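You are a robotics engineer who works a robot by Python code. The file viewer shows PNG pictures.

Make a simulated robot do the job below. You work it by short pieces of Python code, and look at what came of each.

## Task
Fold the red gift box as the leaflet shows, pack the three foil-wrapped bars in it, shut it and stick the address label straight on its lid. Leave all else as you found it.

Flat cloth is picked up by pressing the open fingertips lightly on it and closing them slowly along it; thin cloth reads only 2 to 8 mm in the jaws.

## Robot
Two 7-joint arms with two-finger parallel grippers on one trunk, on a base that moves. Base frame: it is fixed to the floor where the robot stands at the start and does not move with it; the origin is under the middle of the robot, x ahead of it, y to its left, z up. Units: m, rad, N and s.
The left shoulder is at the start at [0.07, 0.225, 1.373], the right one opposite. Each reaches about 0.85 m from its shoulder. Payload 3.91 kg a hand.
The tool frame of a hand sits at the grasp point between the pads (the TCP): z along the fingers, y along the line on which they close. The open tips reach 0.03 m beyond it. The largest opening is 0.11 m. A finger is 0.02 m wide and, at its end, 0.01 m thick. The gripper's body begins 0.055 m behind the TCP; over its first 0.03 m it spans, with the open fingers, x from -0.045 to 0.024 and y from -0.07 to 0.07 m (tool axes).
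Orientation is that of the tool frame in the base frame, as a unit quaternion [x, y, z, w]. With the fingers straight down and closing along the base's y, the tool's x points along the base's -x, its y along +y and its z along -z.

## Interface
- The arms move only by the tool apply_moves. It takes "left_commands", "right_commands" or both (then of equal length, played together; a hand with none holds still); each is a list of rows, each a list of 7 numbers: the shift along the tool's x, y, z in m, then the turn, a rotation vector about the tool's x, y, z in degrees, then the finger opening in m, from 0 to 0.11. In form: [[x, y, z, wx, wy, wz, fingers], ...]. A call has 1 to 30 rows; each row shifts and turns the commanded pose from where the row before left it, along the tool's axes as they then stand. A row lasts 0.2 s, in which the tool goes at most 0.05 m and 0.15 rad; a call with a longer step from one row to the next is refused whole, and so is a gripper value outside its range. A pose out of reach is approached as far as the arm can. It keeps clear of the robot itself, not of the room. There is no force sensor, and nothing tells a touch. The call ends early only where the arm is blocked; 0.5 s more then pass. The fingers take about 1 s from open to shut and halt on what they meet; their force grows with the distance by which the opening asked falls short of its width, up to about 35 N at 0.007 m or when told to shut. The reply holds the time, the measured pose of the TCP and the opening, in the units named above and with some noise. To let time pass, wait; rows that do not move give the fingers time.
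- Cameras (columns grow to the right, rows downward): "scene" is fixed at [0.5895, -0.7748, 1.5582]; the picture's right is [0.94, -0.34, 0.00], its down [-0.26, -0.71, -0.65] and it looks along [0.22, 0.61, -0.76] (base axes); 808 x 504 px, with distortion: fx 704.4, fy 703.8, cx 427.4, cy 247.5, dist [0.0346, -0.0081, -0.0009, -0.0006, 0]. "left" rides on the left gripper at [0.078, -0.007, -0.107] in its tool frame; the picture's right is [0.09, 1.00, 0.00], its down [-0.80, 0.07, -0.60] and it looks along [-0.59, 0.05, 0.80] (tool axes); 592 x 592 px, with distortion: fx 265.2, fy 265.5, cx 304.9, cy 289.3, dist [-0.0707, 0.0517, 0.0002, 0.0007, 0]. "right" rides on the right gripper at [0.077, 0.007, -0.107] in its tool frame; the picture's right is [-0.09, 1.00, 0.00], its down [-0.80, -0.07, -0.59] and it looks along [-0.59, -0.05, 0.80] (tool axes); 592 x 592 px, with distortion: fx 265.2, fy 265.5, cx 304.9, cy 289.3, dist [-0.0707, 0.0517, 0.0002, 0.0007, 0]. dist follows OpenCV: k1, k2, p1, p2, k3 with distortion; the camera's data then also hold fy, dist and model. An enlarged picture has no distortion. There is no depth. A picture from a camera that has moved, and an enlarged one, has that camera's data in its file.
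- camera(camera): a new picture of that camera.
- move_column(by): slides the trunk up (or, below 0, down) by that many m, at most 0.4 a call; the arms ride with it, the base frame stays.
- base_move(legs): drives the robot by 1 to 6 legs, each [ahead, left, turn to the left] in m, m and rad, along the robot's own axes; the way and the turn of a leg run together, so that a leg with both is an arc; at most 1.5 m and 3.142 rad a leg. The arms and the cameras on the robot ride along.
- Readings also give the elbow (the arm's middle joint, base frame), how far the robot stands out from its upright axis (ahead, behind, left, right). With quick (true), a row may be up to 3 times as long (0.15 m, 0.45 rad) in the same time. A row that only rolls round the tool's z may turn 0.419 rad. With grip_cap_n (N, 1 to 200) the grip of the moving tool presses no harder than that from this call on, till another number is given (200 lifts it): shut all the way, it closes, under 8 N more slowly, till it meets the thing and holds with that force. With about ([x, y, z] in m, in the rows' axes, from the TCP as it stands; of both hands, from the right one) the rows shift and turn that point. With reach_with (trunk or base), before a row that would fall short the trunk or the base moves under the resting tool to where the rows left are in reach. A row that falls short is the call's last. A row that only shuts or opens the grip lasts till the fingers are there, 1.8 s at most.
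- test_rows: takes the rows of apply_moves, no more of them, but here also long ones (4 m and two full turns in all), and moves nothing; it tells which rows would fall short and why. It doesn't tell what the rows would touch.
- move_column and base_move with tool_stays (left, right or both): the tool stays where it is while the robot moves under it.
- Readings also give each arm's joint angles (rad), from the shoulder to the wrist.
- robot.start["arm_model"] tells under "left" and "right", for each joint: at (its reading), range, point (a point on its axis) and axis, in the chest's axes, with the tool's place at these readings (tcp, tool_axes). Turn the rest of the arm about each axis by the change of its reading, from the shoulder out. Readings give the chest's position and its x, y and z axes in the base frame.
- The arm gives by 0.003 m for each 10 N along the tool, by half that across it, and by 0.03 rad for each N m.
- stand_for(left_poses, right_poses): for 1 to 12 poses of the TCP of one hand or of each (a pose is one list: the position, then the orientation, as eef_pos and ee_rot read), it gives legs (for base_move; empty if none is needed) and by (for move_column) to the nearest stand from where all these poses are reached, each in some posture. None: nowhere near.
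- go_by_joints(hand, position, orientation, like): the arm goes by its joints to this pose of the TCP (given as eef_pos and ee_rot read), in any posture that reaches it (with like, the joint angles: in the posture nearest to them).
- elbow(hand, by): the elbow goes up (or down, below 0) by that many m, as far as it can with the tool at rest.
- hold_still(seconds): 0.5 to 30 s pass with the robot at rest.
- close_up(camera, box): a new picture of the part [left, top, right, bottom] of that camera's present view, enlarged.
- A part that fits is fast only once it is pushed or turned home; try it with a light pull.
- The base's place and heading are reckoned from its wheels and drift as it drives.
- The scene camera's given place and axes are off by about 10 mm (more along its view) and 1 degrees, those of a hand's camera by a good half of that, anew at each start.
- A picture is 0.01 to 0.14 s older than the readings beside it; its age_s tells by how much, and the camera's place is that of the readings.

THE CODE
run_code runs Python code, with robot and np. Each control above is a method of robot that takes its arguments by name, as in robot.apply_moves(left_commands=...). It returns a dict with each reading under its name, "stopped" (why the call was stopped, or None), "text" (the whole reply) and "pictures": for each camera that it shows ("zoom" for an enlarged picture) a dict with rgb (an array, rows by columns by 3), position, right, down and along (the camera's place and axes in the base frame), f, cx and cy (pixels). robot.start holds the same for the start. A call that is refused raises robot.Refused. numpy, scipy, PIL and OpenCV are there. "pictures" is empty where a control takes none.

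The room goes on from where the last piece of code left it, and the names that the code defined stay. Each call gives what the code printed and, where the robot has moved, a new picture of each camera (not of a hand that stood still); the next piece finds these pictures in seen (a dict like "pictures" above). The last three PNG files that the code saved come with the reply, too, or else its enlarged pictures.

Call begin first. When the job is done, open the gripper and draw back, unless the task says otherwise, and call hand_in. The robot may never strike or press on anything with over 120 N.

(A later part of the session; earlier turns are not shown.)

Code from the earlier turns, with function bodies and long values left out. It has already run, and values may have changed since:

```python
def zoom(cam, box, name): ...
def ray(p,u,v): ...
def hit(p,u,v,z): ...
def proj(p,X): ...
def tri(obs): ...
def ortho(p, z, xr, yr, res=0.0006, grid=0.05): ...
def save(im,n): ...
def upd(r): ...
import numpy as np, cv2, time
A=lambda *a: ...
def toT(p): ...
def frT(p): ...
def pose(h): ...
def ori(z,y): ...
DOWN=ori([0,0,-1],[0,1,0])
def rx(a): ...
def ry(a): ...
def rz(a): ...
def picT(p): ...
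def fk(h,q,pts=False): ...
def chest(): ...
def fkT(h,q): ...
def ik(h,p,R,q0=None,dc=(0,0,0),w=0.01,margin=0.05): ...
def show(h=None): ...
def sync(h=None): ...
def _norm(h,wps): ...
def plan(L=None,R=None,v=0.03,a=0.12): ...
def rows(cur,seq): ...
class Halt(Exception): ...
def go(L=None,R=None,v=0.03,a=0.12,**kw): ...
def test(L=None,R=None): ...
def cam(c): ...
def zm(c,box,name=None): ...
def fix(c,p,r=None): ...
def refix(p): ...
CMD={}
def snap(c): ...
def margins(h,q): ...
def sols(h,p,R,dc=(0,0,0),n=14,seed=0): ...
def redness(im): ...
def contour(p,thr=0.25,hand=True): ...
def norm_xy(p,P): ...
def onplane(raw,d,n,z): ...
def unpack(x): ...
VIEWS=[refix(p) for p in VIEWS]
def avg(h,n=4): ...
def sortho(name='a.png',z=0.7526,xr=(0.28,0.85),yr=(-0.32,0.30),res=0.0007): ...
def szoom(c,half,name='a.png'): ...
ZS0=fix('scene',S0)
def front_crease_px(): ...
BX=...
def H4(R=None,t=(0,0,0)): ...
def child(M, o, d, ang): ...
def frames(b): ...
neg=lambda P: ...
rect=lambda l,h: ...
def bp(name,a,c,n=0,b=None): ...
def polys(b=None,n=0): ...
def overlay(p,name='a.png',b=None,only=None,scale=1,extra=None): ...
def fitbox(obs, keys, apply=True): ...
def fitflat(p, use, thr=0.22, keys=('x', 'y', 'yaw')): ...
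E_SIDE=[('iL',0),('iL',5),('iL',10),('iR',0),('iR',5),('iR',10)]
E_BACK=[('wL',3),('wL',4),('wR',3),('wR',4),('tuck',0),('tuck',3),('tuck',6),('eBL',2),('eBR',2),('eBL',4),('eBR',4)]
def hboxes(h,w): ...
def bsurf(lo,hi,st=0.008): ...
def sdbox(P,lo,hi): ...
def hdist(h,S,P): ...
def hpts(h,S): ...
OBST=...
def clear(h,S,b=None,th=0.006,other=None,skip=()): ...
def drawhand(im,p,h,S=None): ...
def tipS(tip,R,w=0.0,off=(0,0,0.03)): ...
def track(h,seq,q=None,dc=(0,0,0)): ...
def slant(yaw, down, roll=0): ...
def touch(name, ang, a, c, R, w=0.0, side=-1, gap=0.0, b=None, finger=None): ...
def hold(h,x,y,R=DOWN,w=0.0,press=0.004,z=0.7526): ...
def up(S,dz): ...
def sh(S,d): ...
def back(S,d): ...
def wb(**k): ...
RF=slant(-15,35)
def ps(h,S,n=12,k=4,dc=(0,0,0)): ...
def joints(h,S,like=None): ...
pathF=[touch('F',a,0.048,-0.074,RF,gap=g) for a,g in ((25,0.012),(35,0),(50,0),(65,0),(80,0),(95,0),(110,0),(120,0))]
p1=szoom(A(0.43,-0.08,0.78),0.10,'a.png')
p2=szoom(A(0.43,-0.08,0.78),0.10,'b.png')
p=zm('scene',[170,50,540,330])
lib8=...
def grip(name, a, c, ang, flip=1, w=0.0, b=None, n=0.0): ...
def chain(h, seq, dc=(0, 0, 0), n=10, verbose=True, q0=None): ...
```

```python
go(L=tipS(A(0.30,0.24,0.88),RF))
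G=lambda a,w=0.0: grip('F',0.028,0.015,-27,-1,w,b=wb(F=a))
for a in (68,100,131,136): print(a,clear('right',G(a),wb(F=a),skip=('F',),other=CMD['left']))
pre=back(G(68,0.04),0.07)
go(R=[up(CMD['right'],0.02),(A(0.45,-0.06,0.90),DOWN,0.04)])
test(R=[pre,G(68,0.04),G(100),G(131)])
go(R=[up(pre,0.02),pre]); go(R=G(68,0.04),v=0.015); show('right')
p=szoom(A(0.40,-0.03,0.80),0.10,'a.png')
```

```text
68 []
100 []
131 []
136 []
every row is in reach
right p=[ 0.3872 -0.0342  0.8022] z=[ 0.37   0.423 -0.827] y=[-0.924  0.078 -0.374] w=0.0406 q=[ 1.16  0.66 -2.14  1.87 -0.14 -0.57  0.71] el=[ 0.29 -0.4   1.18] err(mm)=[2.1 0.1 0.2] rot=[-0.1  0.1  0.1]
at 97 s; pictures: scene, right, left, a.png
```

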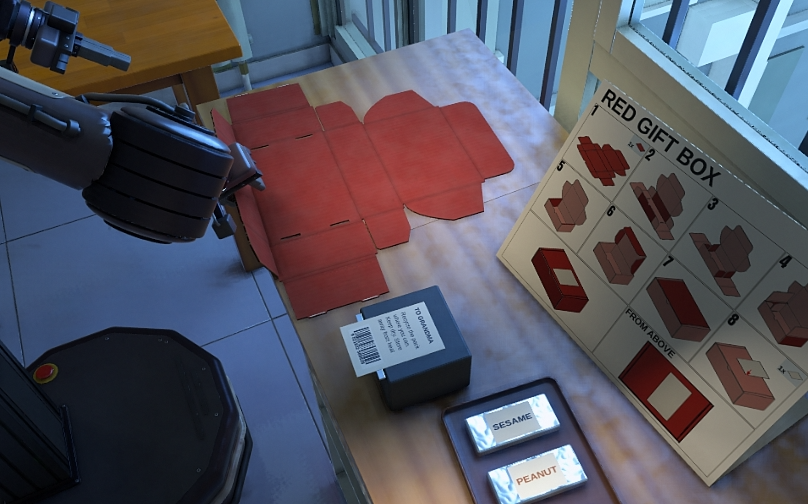

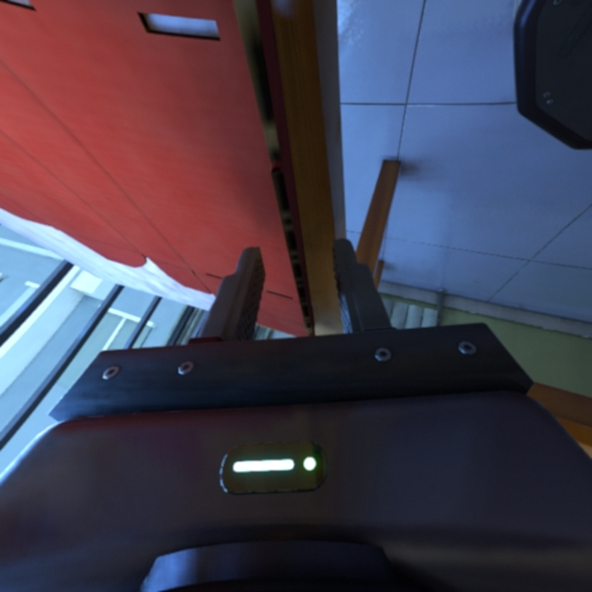

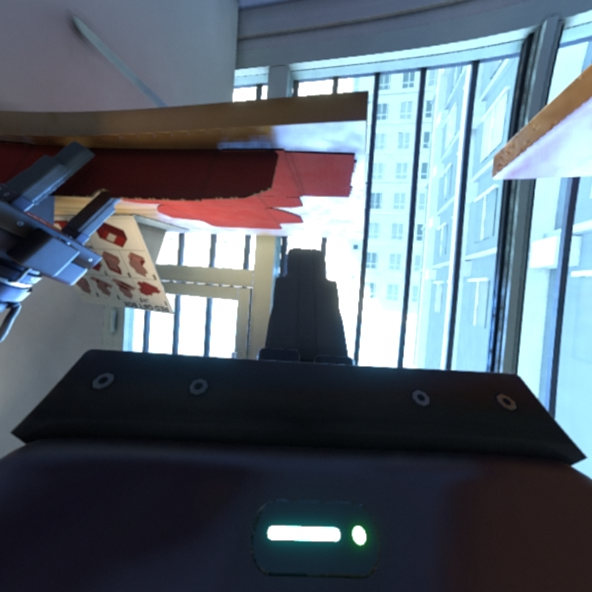

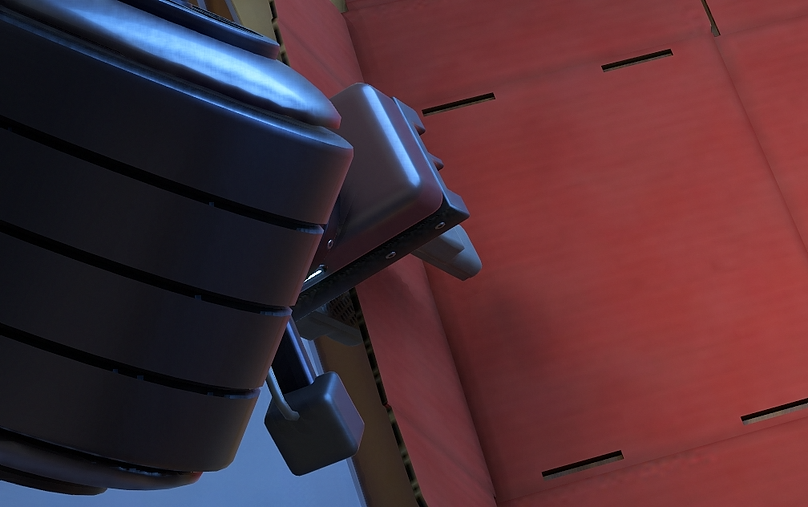

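```python
def jaw(h,w,cap=None):
    kw={} if cap is None else {'grip_cap_n':cap}
    r=upd(robot.apply_moves(**{h+'_commands':[[0,0,0,0,0,0,float(w)]]},**kw)); CMD[h]=[CMD[h][0],CMD[h][1],w]
    return r[h+'_gripper_width']
print(jaw('right',0.0,25))
go(R=[G(a) for a in (80,92,104,116,124,131)],v=0.01,a=0.07); show('right')
p1=szoom(A(0.43,-0.03,0.78),0.15,None); overlay(p1,'a.png',wb(F=131))
go(R=[G(a) for a in (120,105,90)],v=0.01,a=0.07)
jaw('right',0.04)
go(R=back(G(90,0.04),0.08))
p2=szoom(A(0.43,-0.03,0.78),0.15,None); overlay(p2,'b.png',wb(F=88))
```

```text
0.0026
right p=[ 0.4437 -0.0382  0.7926] z=[-0.541  0.505 -0.673] y=[-0.752  0.068  0.656] w=0.0027 q=[ 1.2   0.11 -2.15  0.71 -0.93  1.01  1.01] el=[ 0.34 -0.24  1.17] err(mm)=[ 2.4  1.1 -0. ] rot=[ 0.  -0.  -0.1]
at 108 s; pictures: scene, right, a.png, b.png
```

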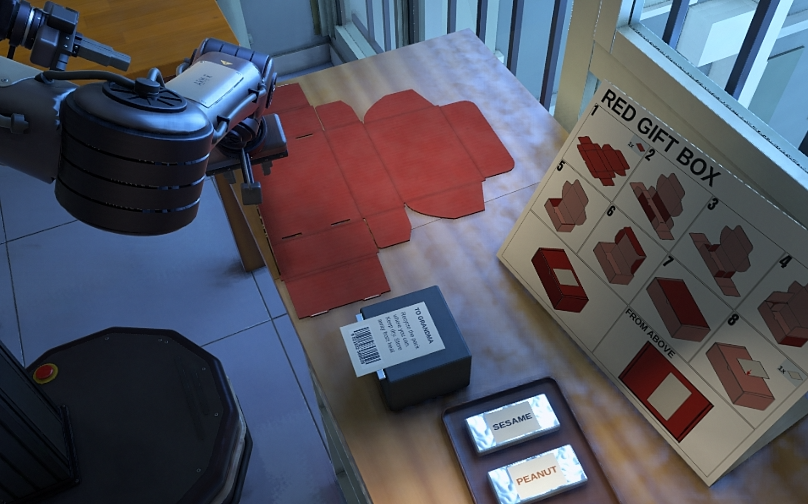

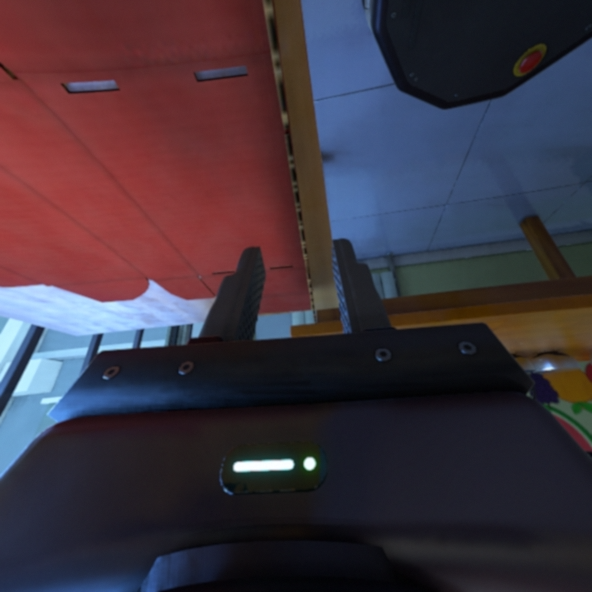

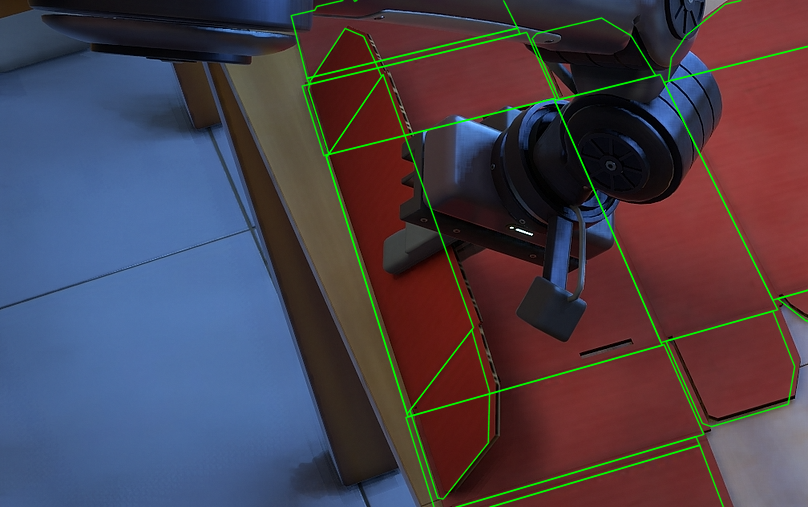

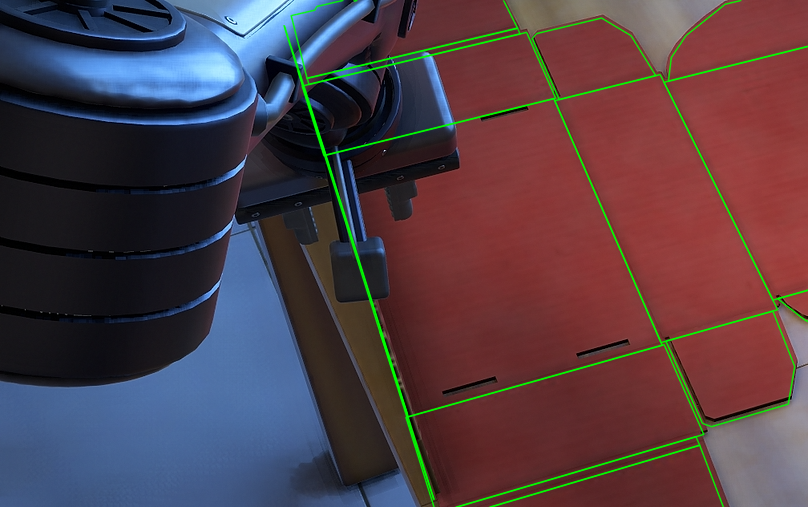

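```python
p=zm('scene',[170,50,540,330]); fitflat(p,E_SIDE+E_BACK,0.2)
BX['F']=90
pr=zm('right',[150,0,450,330]); pl=zm('left',[0,60,420,300])
save(np.hstack([overlay(pr,None,only=['F','eFL','eFR','floor']),pr['rgb']]),'a.png')
save(np.hstack([overlay(pl,None,only=['F','eFL','eFR','floor']),pl['rgb']]),'b.png')
print('table2 corner',tri([(VIEWS[6],381,215),(cam('left'),494,179)]))
print(hit(VIEWS[6],356,5,0.76),hit(VIEWS[6],590,165,0.76))
print('printer',[hit(ZS0,u,v,0.75) for u,v in ((392,412),(470,385))])
```

```text
{'x': 0.4827, 'y': -0.0134, 'yaw': -4.7285} n 227 255 rms 0.6
table2 corner (array([0.5086, 0.4179, 0.7482]), [np.float64(0.0013236934743787742), np.float64(0.0013236934743786517)])
[0.3341 0.4111 0.76  ] [0.5061 0.6191 0.76  ]
printer [array([ 0.4533, -0.4534,  0.75  ]), array([ 0.5602, -0.4632,  0.75  ])]
at 108 s; pictures: a.png, b.png
```

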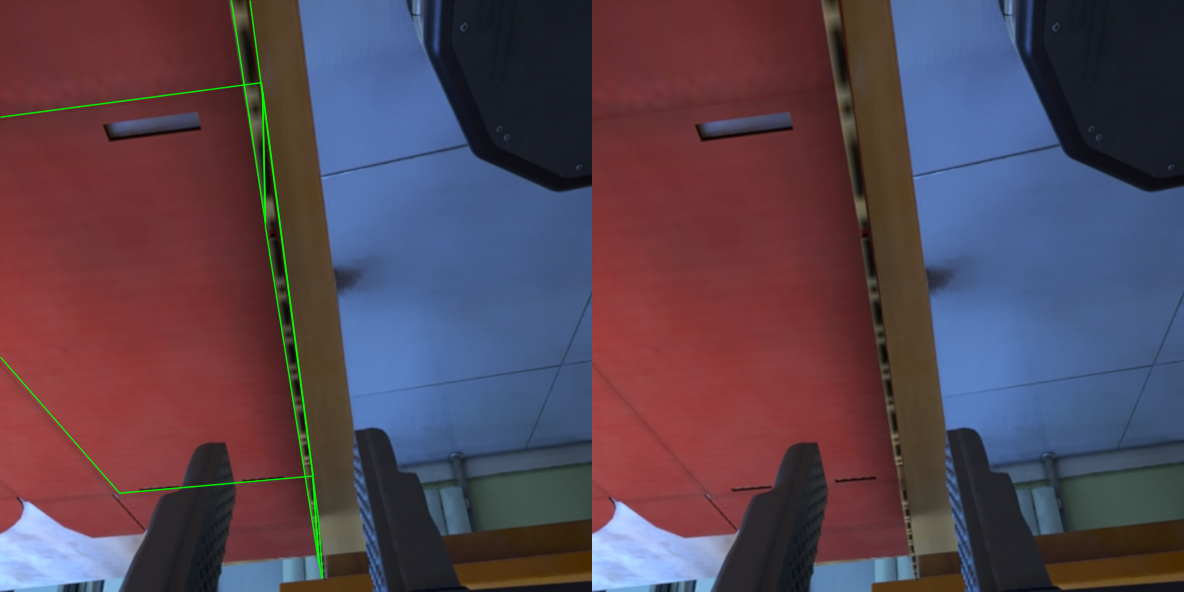

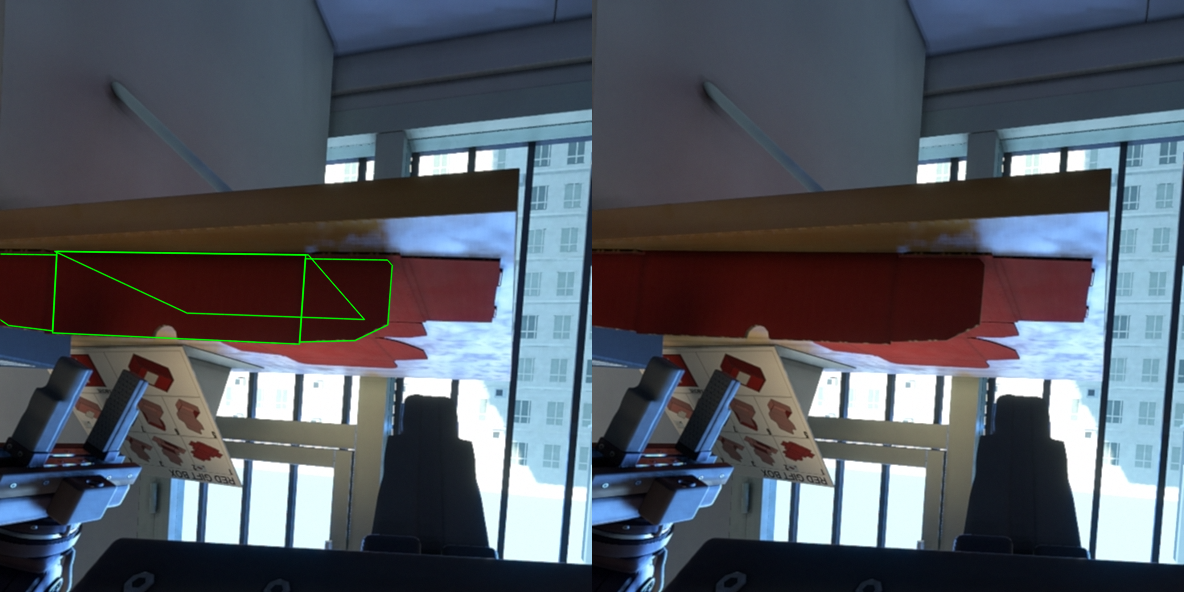

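```python
BX['F']=89
OBST['table2']=(A(-0.5,0.415,0.70),A(0.51,1.2,0.752)); OBST['printer']=(A(0.44,-0.47,0.75),A(0.575,-0.345,0.84))
def mind(h,S,b,skip=()):
    o=clear(h,S,b,th=0.03,skip=skip); 
    return min([(float(s.split()[-1]),s) for s in o]+[(30,'')])
b0=wb(x=0.475,y=0.10,yaw=30)
print({k:np.round(polys(b0)['eBL'][i],3) for i,k in enumerate('abcdef')})
for flip in (1,-1):
  for a,c,t in ((0.02,-0.04,25),(0.02,-0.04,33),(0.02,-0.033,40),(0.03,-0.04,33),(0.012,-0.04,30),(0.03,-0.035,42)):
    res=[]
    for B,e in ((0,28),(60,10),(131,0),(136,-8)):
        b=dict(b0,B=B,eBL=e); res.append(mind('left',grip('eBL',a,c,t,flip,b=b),b,skip=('eBL','B'))[1])
    print(flip,a,c,t,res)
```

```text
{'a': array([0.485, 0.236, 0.751]), 'b': array([0.452, 0.293, 0.751]), 'c': array([0.454, 0.299, 0.751]), 'd': array([0.493, 0.321, 0.751]), 'e': array([0.516, 0.306, 0.751]), 'f': array([0.541, 0.269, 0.751])}
1 0.02 -0.04 25 ['body2-table2 7', 'body-table2 25', 'body-iL -12', 'body-iL -8']
1 0.02 -0.04 33 ['body2-table2 7', 'cam-wL 18', 'body-iL -5', 'body-iL -3']
1 0.02 -0.033 40 ['cam-wL 6', 'cam-wL 1', 'body-iL -4', 'body-iL -1']
1 0.03 -0.04 33 ['body-table2 4', 'cam-wL 26', 'body-iL -5', 'body-iL -2']
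1 0.012 -0.04 30 ['body2-table2 7', 'cam-wL 16', 'body-iL -8', 'body-iL -5']
1 0.03 -0.035 42 ['body-table2 4', 'cam-wL 7', 'body-iL -1', 'body-iL 2']
-1 0.02 -0.04 25 ['body2-table2 8', 'cam-table2 25', 'body-iL -3', 'body-iL -1']
-1 0.02 -0.04 33 ['body2-table2 7', 'body-wL 16', 'body-iL 3', 'body-iL 6']
-1 0.02 -0.033 40 ['body2-table2 7', 'body-wL 8', 'body-iL 5', 'body-iL 7']
-1 0.03 -0.04 33 ['body-table2 4', 'body-wL 25', 'body-iL 3', 'body-iL 7']
-1 0.012 -0.04 30 ['tipP-table 7', 'body-wL 14', 'body-iL 0', 'body-iL 2']
-1 0.03 -0.035 42 ['body-table2 4', 'body-wL 12', 'body-eFL 8', 'body-iL 12']
at 108 s; pictures: none, as the robot has not moved
```

```python
b0=wb(x=0.475,y=0.10,yaw=30)
bs=[dict(b0,B=a,eBL=e) for a,e in ((0,28),(25,25),(50,15),(75,5),(100,0),(131,-3))]
seq=[grip('eBL',0.025,-0.04,37,-1,b=b) for b in bs]
print([clear('left',s,b,skip=('eBL',)) for s,b in zip(seq,bs)])
print(clear('left',(seq[0][0],seq[0][1],0.03),dict(b0,eBL=28),skip=('eBL',)))
for dc in ((0,0,0),(0,0,-0.06),(0,0,-0.12)): chain('left',seq,dc,n=6)
def GF(b,w=0.0,dz=0): return up(grip('F',0.028,0.015,-27,-1,w,b=b),dz)
def lerp(b1,b2,t): return {k:b1[k]+(b2[k]-b1[k])*t for k in b1}
mv=[GF(lerp(BX,b0,t),dz=0.002) for t in np.linspace(0,1,6)]+[GF(b0)]
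test(R=mv); print(clear('right',mv[-1],b0,skip=('F',),other=CMD['left']))
go(R=GF(BX,0.04),v=0.02); print(jaw('right',0.0,25))
go(R=mv,v=0.015,a=0.08); jaw('right',0.04); BX.update(b0)
go(R=[back(GF(BX,0.04),0.07),(A(0.33,-0.2,0.92),rz(20)*ry(-15)*DOWN)])
p=zm('scene',[130,20,540,300]); fitflat(p,E_SIDE+E_BACK,0.2); overlay(p)
```

```text
[[], [], [], [], [], []]
[]
no start
bad 0.0 margin 0.10 [ 0.93  0.47 -2.01  0.17  0.02  1.74  2.61] [ 1.23  1.22 -2.47  1.82  0.65 -0.01  0.33]
bad 0.0 margin 0.37 [ 1.22  0.65 -2.12  0.59 -0.71  1.6   2.03] [ 1.19  1.47 -2.19  2.03  0.38  0.01  0.24]
every row is in reach
[]
0.0029
{'x': 0.4734, 'y': 0.1001, 'yaw': 29.9566} n 226 255 rms 1.04
at 120 s; pictures: scene, right, a.png
```

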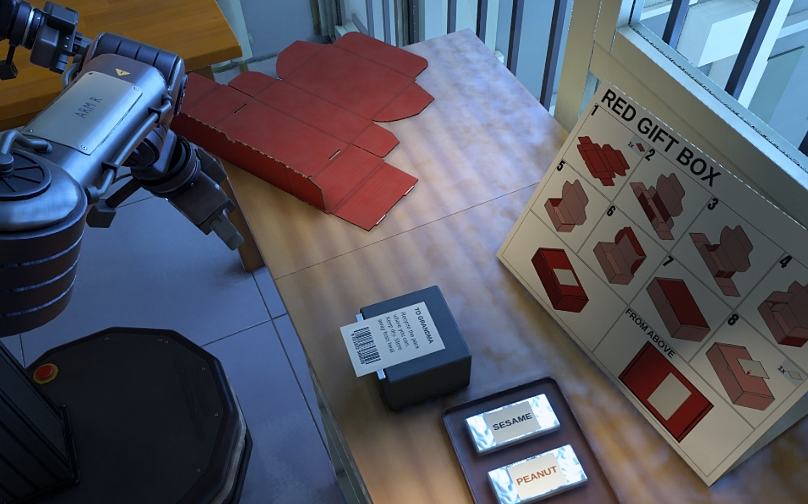

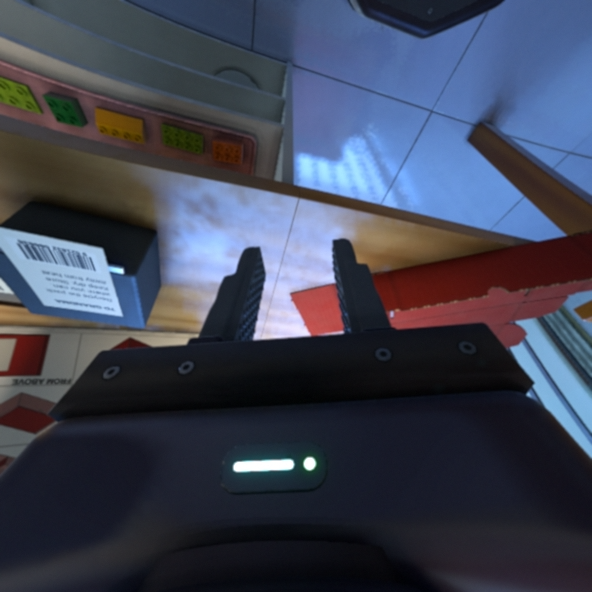

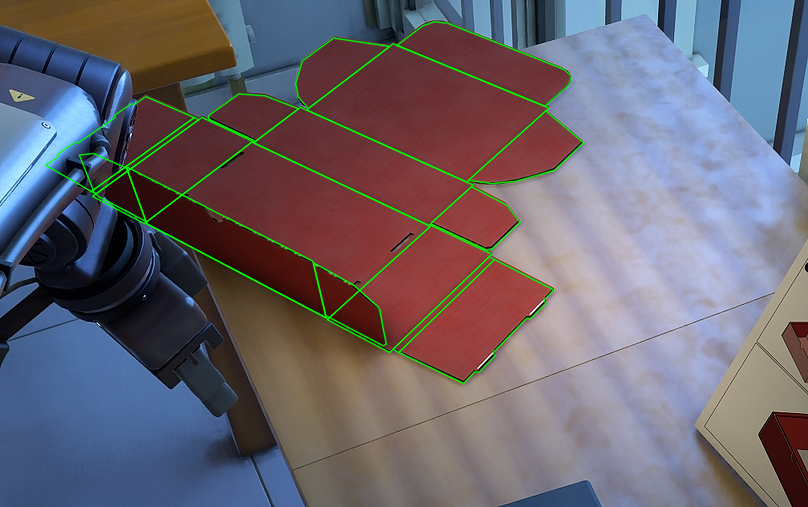

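```python
go(L=tipS(A(0.33,0.28,0.98),RF),R=(A(0.30,-0.30,0.98),rz(20)*ry(-25)*DOWN))
upd(robot.move_column(by=-0.13,tool_stays='both')); show(); print(chest()[0])
GE=lambda B,e,w=0.0,a=0.025: grip('eBL',a,-0.04,37,-1,w,b=wb(B=B,eBL=e))
out=frames(BX)['eBL'][:3,0]
for e,w,d,dz in ((45,0.05,0.04,0.08),(45,0.05,0.04,0.04),(45,0.05,0.04,0.01),(45,0.05,0.04,0.0),(45,0.05,0.04,-0.01),(40,0.05,0.02,-0.01),(35,0.045,0.01,-0.005),(28,0.04,0,0)):
    S=sh(GE(0,e,w),out*d+A(0,0,dz)); print(e,w,d,dz,clear('left',S,th=0.015))
```

```text
time_s: 123.1
left_eef_pos: [0.4575, 0.3435, 0.9876]
left_ee_rot: [0.071, 0.884, -0.039, 0.461]
left_gripper_width: 0.0001
left_joint angles: [-1.14, 2.244, -0.654, 2.513, 1.456, -0.382, 1.056]
left_elbow: [0.374, 0.5156, 1.3495]
left hand out of reach, approached as far as the arm can: row 5 (row 5: joint 1, 4, 5 at its end (1 is at the shoulder); short by 0.01 m and 0.0 rad)
right_eef_pos: [0.5155, -0.2331, 0.9738]
right_ee_rot: [-0.217, 0.954, 0.046, 0.201]
right_gripper_width: 0.0398
right_joint angles: [2.447, 2.347, -2.522, 2.512, -1.459, -0.534, 1.529]
right_elbow: [0.1803, -0.4204, 1.128]
right hand out of reach, approached as far as the arm can: row 5 (row 5: joint 3, 4, 5 at its end (1 is at the shoulder); short by 0.011 m and 0.017 rad)
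left joints allow a turn about the tool's z of: [4.014, -1.92]
right joints allow a turn about the tool's z of: [1.396, -4.538]
trunk travel left (down, up): [-0.787, 0.153]
robot x, y, heading: [0.1846, 0.0295, 0.1]
stands out: [0.335, 0.265, 0.546, 0.525]
chest position: [0.1865, 0.0289, 1.2908]
chest axes: [[0.9948, 0.1018, -0.0014], [-0.1018, 0.9948, -0.0003], [0.0013, 0.0004, 1.0]]
left p=[0.3029 0.2852 0.9876] z=[ 0.792 -0.214 -0.572] y=[ 0.259  0.966 -0.003] w=0.0001 q=[-1.14  2.24 -0.65  2.51  1.46 -0.38  1.06] el=[0.24 0.46 1.35] err(mm)=[-3.4 -1.2 -9.6] rot=[-0.2 -0.  -0. ]
right p=[ 0.303  -0.2943  0.9738] z=[ 0.379  0.138 -0.915] y=[-0.34   0.94   0.001] w=0.0398 q=[ 2.45  2.35 -2.52  2.51 -1.46 -0.53  1.53] el=[-0.05 -0.45  1.13] err(mm)=[ 3.   5.7 -6.2] rot=[-0.4  1.1 -0.1]
Traceback (most recent call last):
  File "code34", line 1, in <module>
    go(L=tipS(A(0.33,0.28,0.98),RF),R=(A(0.30,-0.30,0.98),rz(20)*ry(-25)*DOWN))
    ~~^^^^^^^^^^^^^^^^^^^^^^^^^^^^^^^^^^^^^^^^^^^^^^^^^^^^^^^^^^^^^^^^^^^^^^^^^
Halt
at 123 s; pictures: scene, right, left
```

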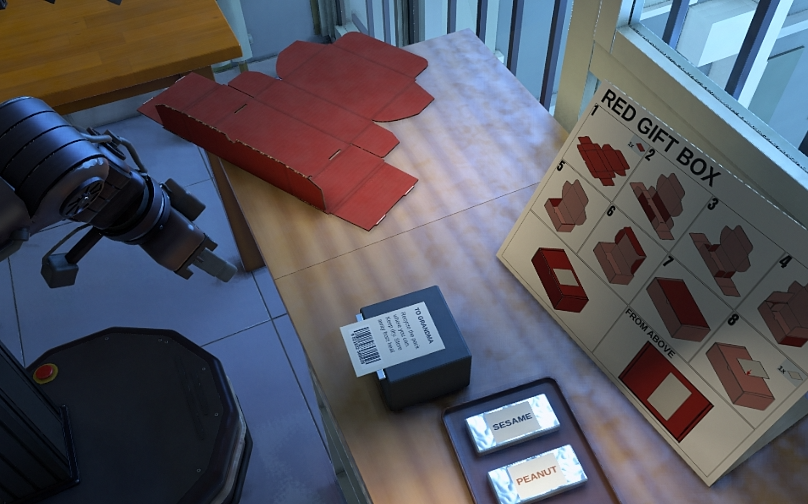

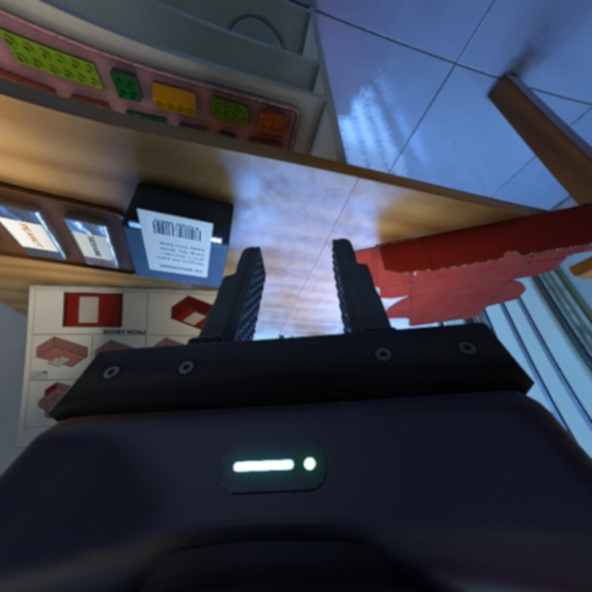

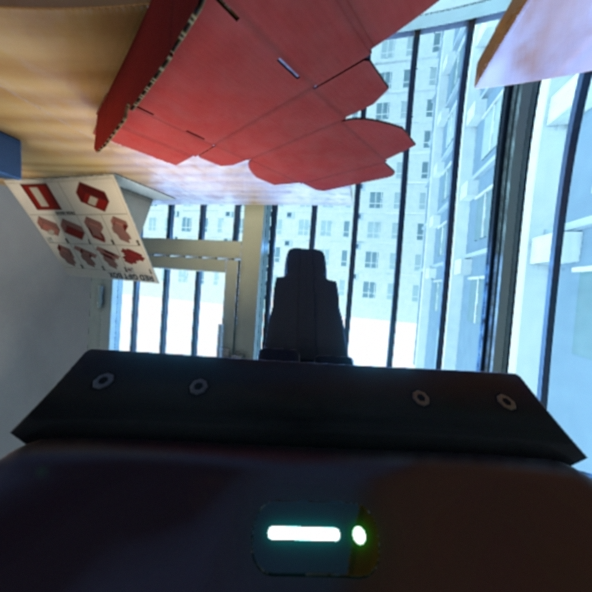

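```python
_s=open('lib.py').read().replace("        r=upd(robot.apply_moves(**args,**kw))","""        if n>1:
            t=robot.test_rows(**args)['text']
            if 'every row is in reach' not in t: print('TEST:',t); raise Halt()
        r=upd(robot.apply_moves(**args,**kw))""")
open('lib.py','w').write(_s); exec(_s)
GE=lambda B,e,w=0.0,a=0.025: grip('eBL',a,-0.04,37,-1,w,b=wb(B=B,eBL=e))
out=frames(BX)['eBL'][:3,0]
for e,w,d,dz in ((45,0.05,0.04,0.08),(45,0.05,0.04,0.04),(45,0.05,0.04,0.01),(45,0.05,0.04,0.0),(45,0.05,0.04,-0.01),(40,0.05,0.02,-0.01),(35,0.045,0.01,-0.005),(28,0.04,0,0)):
    S=sh(GE(0,e,w),out*d+A(0,0,dz)); print(e,w,d,dz,clear('left',S,th=0.015))
SL=sh(GE(0,45,0.05),out*0.04+A(0,0,0.22)); print(SL[0],SL[1].as_matrix()); ps('left',SL)
SR=(A(0.40,-0.2,1.0),rz(35)*ry(-20)*DOWN,0.04); ps('right',SR)
```

```text
45 0.05 0.04 0.08 []
45 0.05 0.04 0.04 []
45 0.05 0.04 0.01 ['tipP-eBL 4', 'body-table2 11']
45 0.05 0.04 0.0 ['tipP-eBL 2', 'body-table2 3']
45 0.05 0.04 -0.01 ['tipP-eBL 10', 'body-table2 -1']
40 0.05 0.02 -0.01 ['tipP-eBL -1', 'body-table2 1']
35 0.045 0.01 -0.005 ['tipP-eBL -4', 'body-table2 2']
28 0.04 0 0 ['finP-eBL -7', 'body-table2 6']
[0.494  0.3283 1.0059] [[-0.9044 -0.3531 -0.2394]
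 [-0.0301  0.6126 -0.7898]
 [ 0.4255 -0.7071 -0.5647]]
0.22 [ 1.68  0.78 -2.33  0.94 -1.25  1.41  1.88] [0.29 0.43 1.3 ]
0.23 [ 1.45  1.23 -1.61  2.28 -1.15 -0.26  1.94] [ 0.19 -0.5   1.28]
0.2 [-0.74  2.28  0.39  2.32 -0.59 -0.11  2.13] [ 0.22 -0.45  1.43]
0.16 [ 1.01  1.2  -1.11  2.26 -1.3  -0.32  1.9 ] [ 0.18 -0.5   1.23]
0.12 [ 0.92  1.18 -1.01  2.26 -1.34 -0.34  1.89] [ 0.18 -0.5   1.22]
at 123 s; pictures: none, as the robot has not moved
```

```python
for e,w,d,dz in ((55,0.06,0.03,0.08),(55,0.06,0.03,0.04),(55,0.06,0.03,0.01),(55,0.06,0.03,0.0),(55,0.06,0.015,0.0),(50,0.06,0.0,0.002),(45,0.05,0.0,0.0),(40,0.04,0,0),(40,0,0,0)):
    S=sh(GE(0,e,w),out*d+A(0,0,dz)); print(e,w,d,dz,clear('left',S,th=0.015))
for B,e in ((10,40),(20,36),(35,28),(50,18),(75,6),(100,0),(131,-3)): print(B,clear('left',GE(B,e),wb(B=B,eBL=e),th=0.015,skip=('eBL',)))
SL=sh(GE(0,55,0.06),out*0.02+A(0,0,0.10)); 
seq=[SL,GE(0,55)]+[GE(B,e) for B,e in ((0,42),(20,36),(35,28),(50,18),(75,6),(100,0),(131,-3))]
Q=chain('left',seq,(0,0,-0.13))
X=bp('floor',0.035,0.03); HR=hold('right',X[0],X[1],slant(65,55),0.05); print(HR[0],clear('right',HR,other=GE(0,45,0.05)))
QR=chain('right',[up(back(HR,0.1),0.04),HR],(0,0,-0.13))
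```

```text
55 0.06 0.03 0.08 []
55 0.06 0.03 0.04 []
55 0.06 0.03 0.01 ['tipP-eBL 3']
55 0.06 0.03 0.0 ['tipP-eBL -4']
55 0.06 0.015 0.0 ['tipP-eBL -4']
50 0.06 0.0 0.002 ['tipP-eBL -6']
45 0.05 0.0 0.0 ['tipP-eBL -5']
40 0.04 0 0 ['tipP-eBL -6']
40 0 0 0 ['tipP-eBL 3']
10 []
20 []
35 []
50 ['body-wL 15']
75 ['body-wL 13']
100 ['body-wL 13']
131 ['body-eFL 13', 'body-wL 13', 'body-iL 11']
no start
[0.4815 0.128  0.7789] ['tipP-floor -3', 'cam-F -8', 'tipP-table -1']
bad 0.0 margin 0.61 [ 1.62  0.46 -1.78  1.88 -0.79 -0.17  1.8 ] [ 1.4   0.21 -1.92  1.51 -0.56 -0.21  1.63]
at 123 s; pictures: none, as the robot has not moved
```

```python
SL=sh(GE(0,55,0.06),out*0.035+A(0,0,0.05))
seq=[SL,GE(0,55)]+[GE(B,e) for B,e in ((0,42),(20,36),(35,28),(50,18),(75,6),(100,0),(131,-3))]
for dz in (-0.05,-0.09,-0.13):
    Q=chain('left',seq[::-1],(0,0,dz),n=8)
    if Q: print(np.round(Q,2))
for yaw,dn in ((65,65),(90,55),(100,60)):
    HR=hold('right',X[0],X[1],slant(yaw,dn),0.05); print(HR[0],clear('right',HR,other=GE(0,45,0.05)))
    QR=chain('right',[up(back(HR,0.1),0.04),HR],(0,0,-0.11),n=5)
```

```text
bad 0.0 margin 0.19 [ 0.14  1.29 -1.15  1.82  0.3   0.1   0.09] [ 1.42  0.6  -2.34  0.71 -0.98  1.36  2.12]
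[[ 0.14  1.29 -1.15  1.82  0.3   0.1   0.09]
 [ 0.32  1.3  -1.05  1.72 -0.19  0.29  0.62]
 [ 0.46  1.2  -1.03  1.52 -0.53  0.49  0.93]
 [ 0.61  1.07 -1.03  1.31 -0.83  0.56  1.24]
 [ 0.74  0.97 -1.08  1.14 -1.04  0.56  1.43]
 [ 0.97  0.77 -1.32  0.77 -1.27  0.7   1.47]
 [ 1.12  0.46 -2.24  0.34 -0.63  1.58  2.21]
 [ 1.23  0.42 -2.34  0.43 -0.81  1.45  2.24]
 [ 1.42  0.6  -2.34  0.71 -0.98  1.36  2.12]]
bad 0.0 margin 0.24 [ 0.35  1.41 -1.35  1.95  0.33  0.05  0.16] [ 1.52  0.65 -2.33  0.81 -1.12  1.33  2.04]
[[ 0.35  1.41 -1.35  1.95  0.33  0.05  0.16]
 [ 0.52  1.41 -1.23  1.83 -0.17  0.28  0.71]
 [ 0.63  1.31 -1.18  1.64 -0.47  0.49  1.05]
 [ 0.73  1.18 -1.17  1.44 -0.76  0.59  1.38]
 [ 0.84  1.08 -1.19  1.3  -0.98  0.6   1.57]
 [ 1.02  0.9  -1.35  0.98 -1.23  0.71  1.62]
 [ 1.26  0.56 -2.22  0.55 -0.85  1.49  2.06]
 [ 1.36  0.5  -2.3   0.6  -0.99  1.38  2.13]
 [ 1.52  0.65 -2.33  0.81 -1.12  1.33  2.04]]
bad 0.0 margin 0.23 [ 0.53  1.51 -1.48  2.06  0.29  0.02  0.21] [ 1.63  0.69 -2.34  0.89 -1.22  1.32  2.01]
[[ 0.53  1.51 -1.48  2.06  0.29  0.02  0.21]
 [ 0.69  1.5  -1.34  1.93 -0.2   0.27  0.78]
 [ 0.78  1.39 -1.29  1.73 -0.48  0.5   1.13]
 [ 0.86  1.27 -1.26  1.55 -0.74  0.6   1.48]
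 [ 0.95  1.16 -1.27  1.41 -0.96  0.62  1.67]
 [ 1.1   0.99 -1.39  1.13 -1.21  0.73  1.73]
 [ 1.38  0.64 -2.2   0.71 -0.99  1.43  2.  ]
 [ 1.47  0.57 -2.27  0.73 -1.11  1.32  2.09]
 [ 1.63  0.69 -2.34  0.89 -1.22  1.32  2.01]]
[0.4834 0.1321 0.78  ] ['tipM-floor -3', 'cam-F 3', 'tipP-table -1']
bad 0.0 margin 0.44 [ 1.72  0.25 -1.85  1.71 -0.9  -0.03  1.91] [ 1.47  0.04 -2.01  1.36 -0.69 -0.09  1.76]
[0.4887 0.1263 0.7789] ['tipM-floor -3', 'cam-F 1', 'cam-eFR 2', 'tipP-table -1']
bad 0.0 margin 0.54 [ 1.67  0.4  -1.92  1.62 -0.67  0.27  1.32] [ 1.42  0.14 -2.01  1.29 -0.52  0.2   1.24]
[0.4913 0.1288 0.7796] ['tipP-floor -3', 'tipM-B 5', 'tipP-table -1']
bad 0.0 margin 0.42 [ 1.77  0.24 -2.02  1.46 -0.68  0.46  1.23] [ 1.5   0.02 -2.11  1.18 -0.55  0.38  1.17]
at 123 s; pictures: none, as the robot has not moved
```

```python
HR=hold('right',X[0]-0.004,X[1]-0.002,slant(100,62),0.04); print(clear('right',HR))
joints('right',up(back(HR,0.12),0.13),[1.77,0.3,-2.02,1.46,-0.68,0.46,1.23])
joints('left',up(SL,0.11),[1.52,0.65,-2.33,0.81,-1.12,1.33,2.04])
jaw('left',0.06)
upd(robot.move_column(by=-0.09))
for h in CMD: CMD[h][0]=CMD[h][0]+A(0,0,-0.09)
show(); print(chest()[0])
```

```text
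['tipM-floor -3', 'tipP-table -1']
right p=[0.498  0.0729 1.0154] z=[-0.085  0.462 -0.883] y=[-0.984 -0.176  0.003] w=0.0398 q=[ 1.76  0.26 -1.98  1.5  -0.75  0.42  1.21] el=[ 0.36 -0.29  1.34] err(mm)=[ 1.   0.6 -0.3] rot=[0.  0.1 0.1]
left p=[0.4994 0.3184 0.9521] z=[-0.294 -0.699 -0.651] y=[-0.406  0.709 -0.577] w=0.0001 q=[ 1.59  0.72 -2.28  0.92 -1.2   1.26  2.02] el=[0.3  0.41 1.28] err(mm)=[-0.4  0.1  0.7] rot=[-0.3 -0.1 -0.2]
left p=[0.4995 0.3189 0.8633] z=[-0.292 -0.696 -0.656] y=[-0.412  0.71  -0.571] w=0.0602 q=[ 1.58  0.71 -2.27  0.89 -1.23  1.26  1.99] el=[0.31 0.41 1.19] err(mm)=[-0.3  0.6  1.9] rot=[0.2 0.1 0.1]
right p=[0.4959 0.0704 0.9261] z=[-0.085  0.462 -0.883] y=[-0.984 -0.176  0.003] w=0.0398 q=[ 1.77  0.27 -1.98  1.52 -0.76  0.41  1.22] el=[ 0.36 -0.29  1.25] err(mm)=[-1.1 -1.8  0.4] rot=[0.  0.1 0.1]
[0.0057 0.0015 1.2014]
at 138 s; pictures: scene, right, left
```

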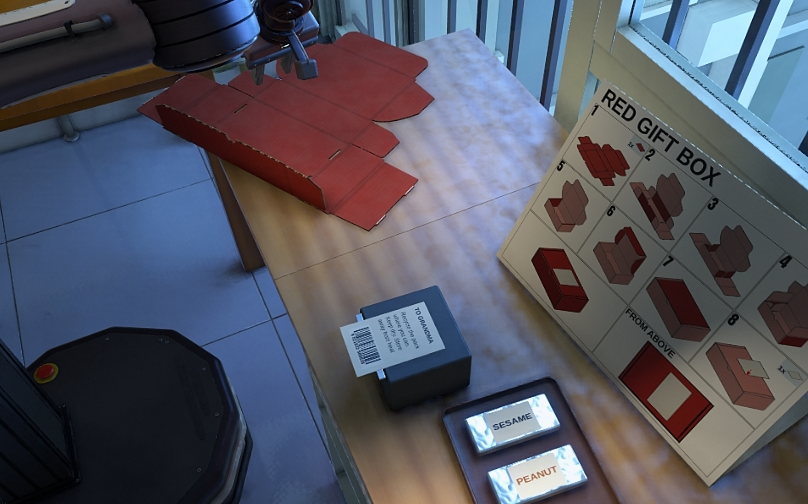

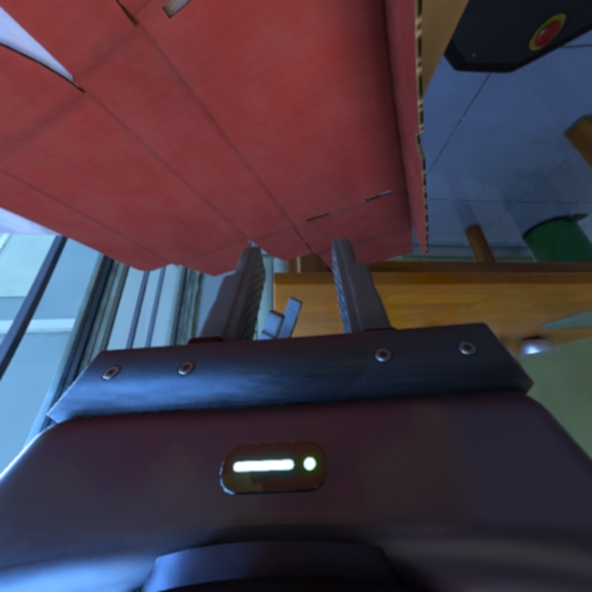

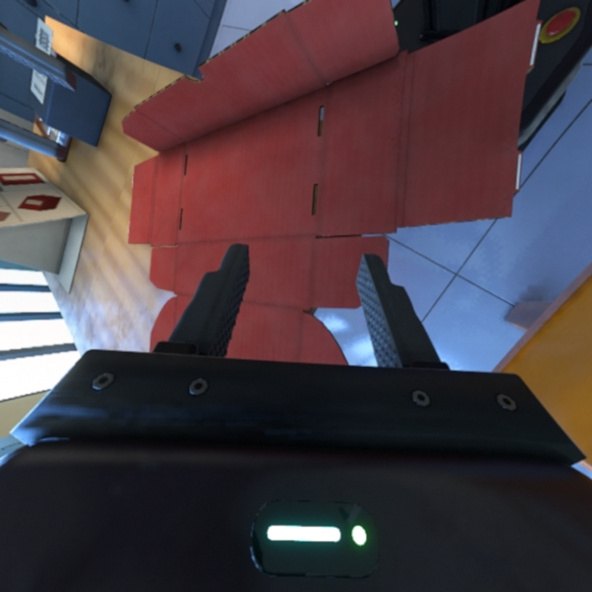

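```python
go(R=[up(HR,0.03),up(HR,0.008)]); go(R=HR,v=0.005)
overlay(cam('left'),'a.png')
go(L=[sh(GE(0,55,0.06),out*0.042+A(0,0,0.03)),sh(GE(0,55,0.06),out*0.042+A(0,0,0.0))],v=0.015)
ca=cam('left')
go(L=[sh(GE(0,55,0.06),out*0.015),sh(GE(0,50,0.06),out*0.0),GE(0,44,0.05)],v=0.008,a=0.05); show()
cb=cam('left'); save(np.hstack([ca['rgb'],cb['rgb']]),'b.png')
```

```text
left p=[0.5141 0.2948 0.7857] z=[-0.239 -0.8   -0.55 ] y=[-0.345  0.6   -0.722] w=0.0500 q=[ 1.28  0.57 -2.21  0.58 -0.94  1.45  2.01] el=[0.32 0.37 1.12] err(mm)=[0.4 0.7 0.4] rot=[-0.3  0.  -0.3]
right p=[0.4874 0.1266 0.7839] z=[-0.083  0.461 -0.883] y=[-0.985 -0.173  0.002] w=0.0397 q=[ 1.46  0.02 -2.09  1.19 -0.61  0.31  1.14] el=[ 0.37 -0.21  1.16] err(mm)=[ 0.2 -1.1  4.1] rot=[-0.1  0.1 -0. ]
at 145 s; pictures: scene, right, left, a.png, b.png
```

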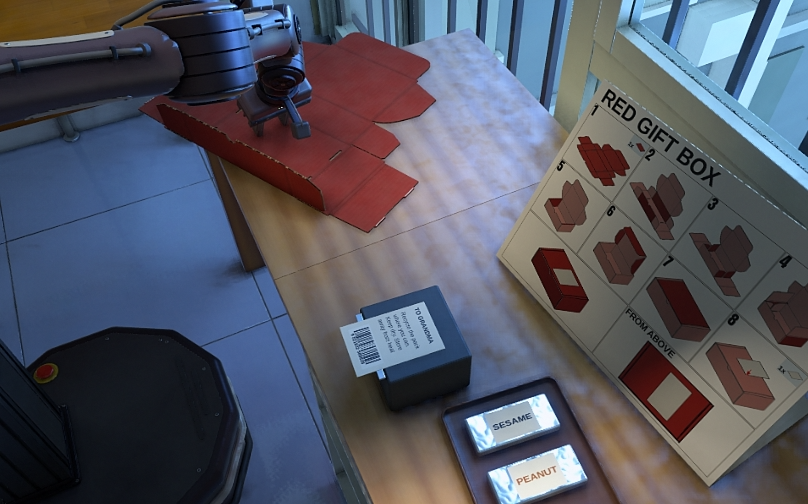

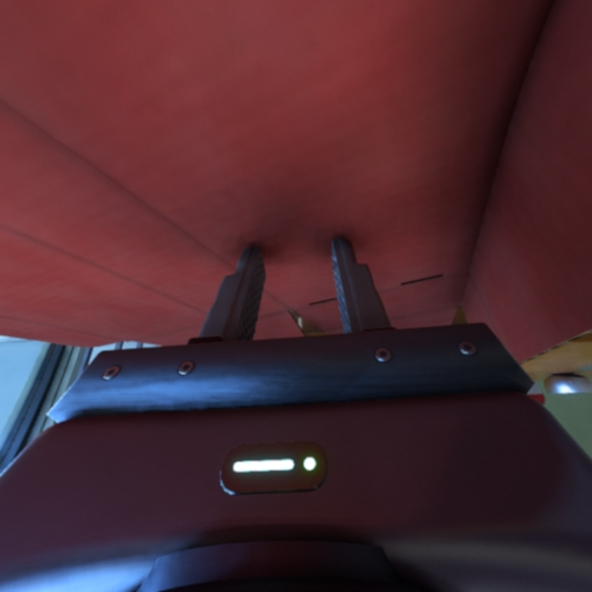

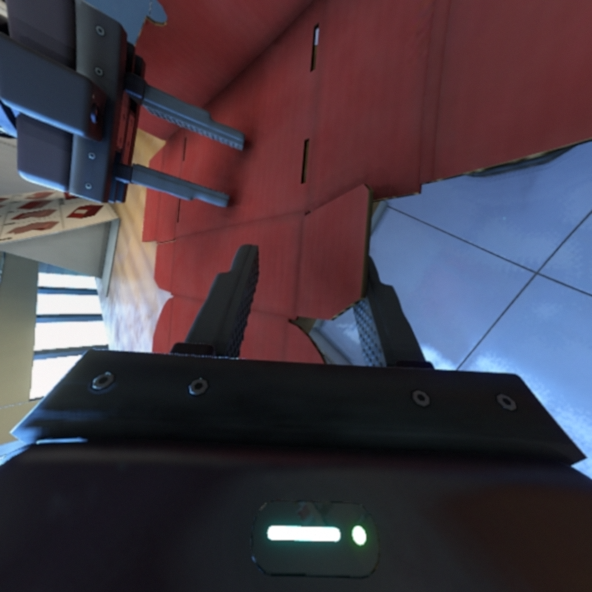

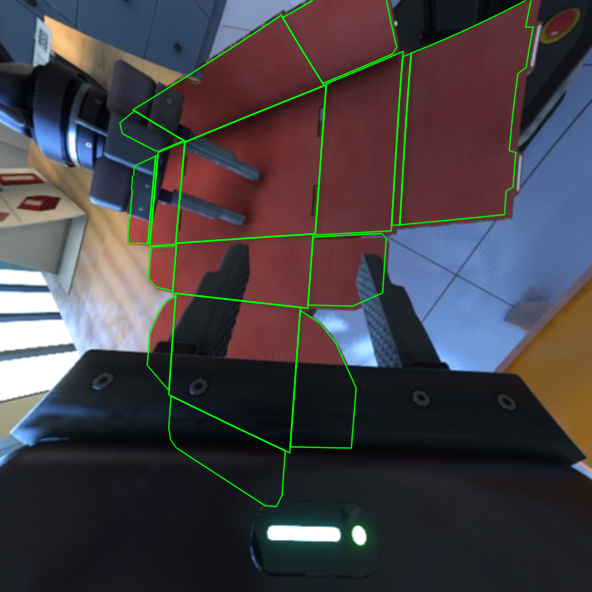

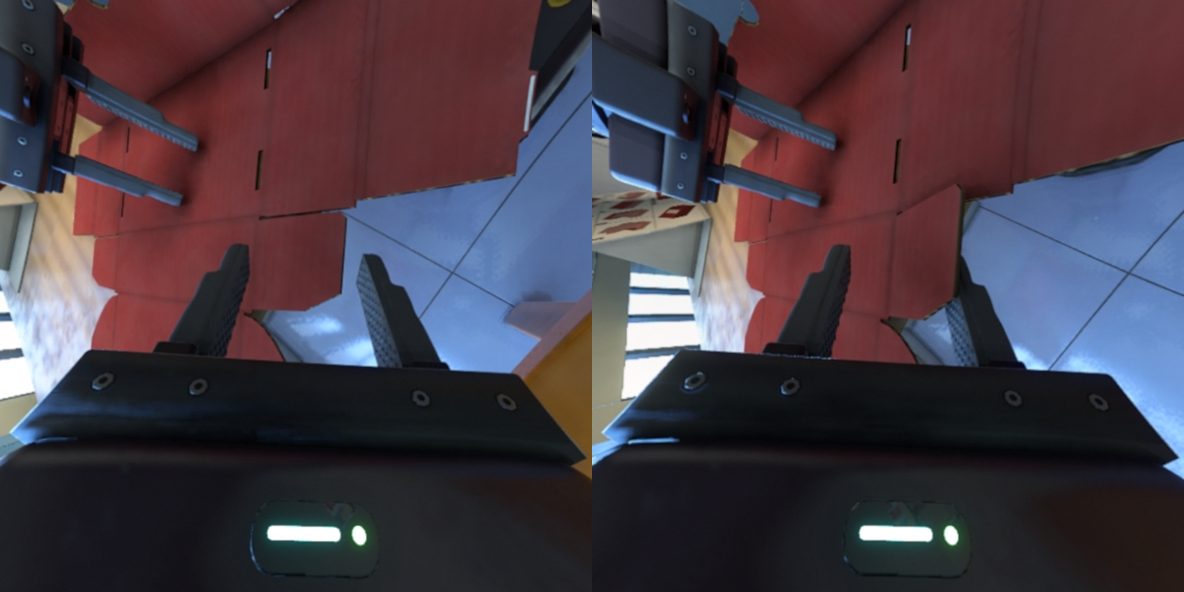

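```python
p=zm('scene',[130,20,540,300]); fitflat(p,[('iR',0),('iR',5),('iR',10),('wR',3),('wR',4),('tuck',0),('tuck',3),('eBR',2),('eBR',4)],0.2)
go(L=GE(0,42,0.04),v=0.008)
print(jaw('left',0.0,200))
BX['eBL']=42
ca=overlay(cam('left'),None)
go(L=[GE(10,39),GE(20,36),GE(30,31)],v=0.008,a=0.05); show()
cb=overlay(cam('left'),None,wb(B=30,eBL=31)); save(np.hstack([ca,cb]),'a.png')
overlay(zm('scene',[130,0,540,280]),'b.png',wb(B=30,eBL=31))
```

```text
{'x': 0.4735, 'y': 0.0983, 'yaw': 29.4603} n 147 147 rms 0.67
0.0024
left p=[0.4936 0.2895 0.8026] z=[ 0.058 -0.746 -0.664] y=[ 0.114  0.665 -0.738] w=0.0022 q=[ 1.14  1.09 -1.64  1.31 -0.79  0.73  1.79] el=[0.21 0.48 1.14] err(mm)=[-0.9  1.6  0.4] rot=[0.5 0.4 0. ]
right p=[0.4871 0.1267 0.7839] z=[-0.084  0.461 -0.883] y=[-0.984 -0.176  0.001] w=0.0397 q=[ 1.47  0.02 -2.09  1.18 -0.61  0.31  1.13] el=[ 0.37 -0.21  1.16] err(mm)=[-0.1 -1.   4.1] rot=[-0.1  0.1  0.1]
at 150 s; pictures: scene, left, a.png, b.png
```

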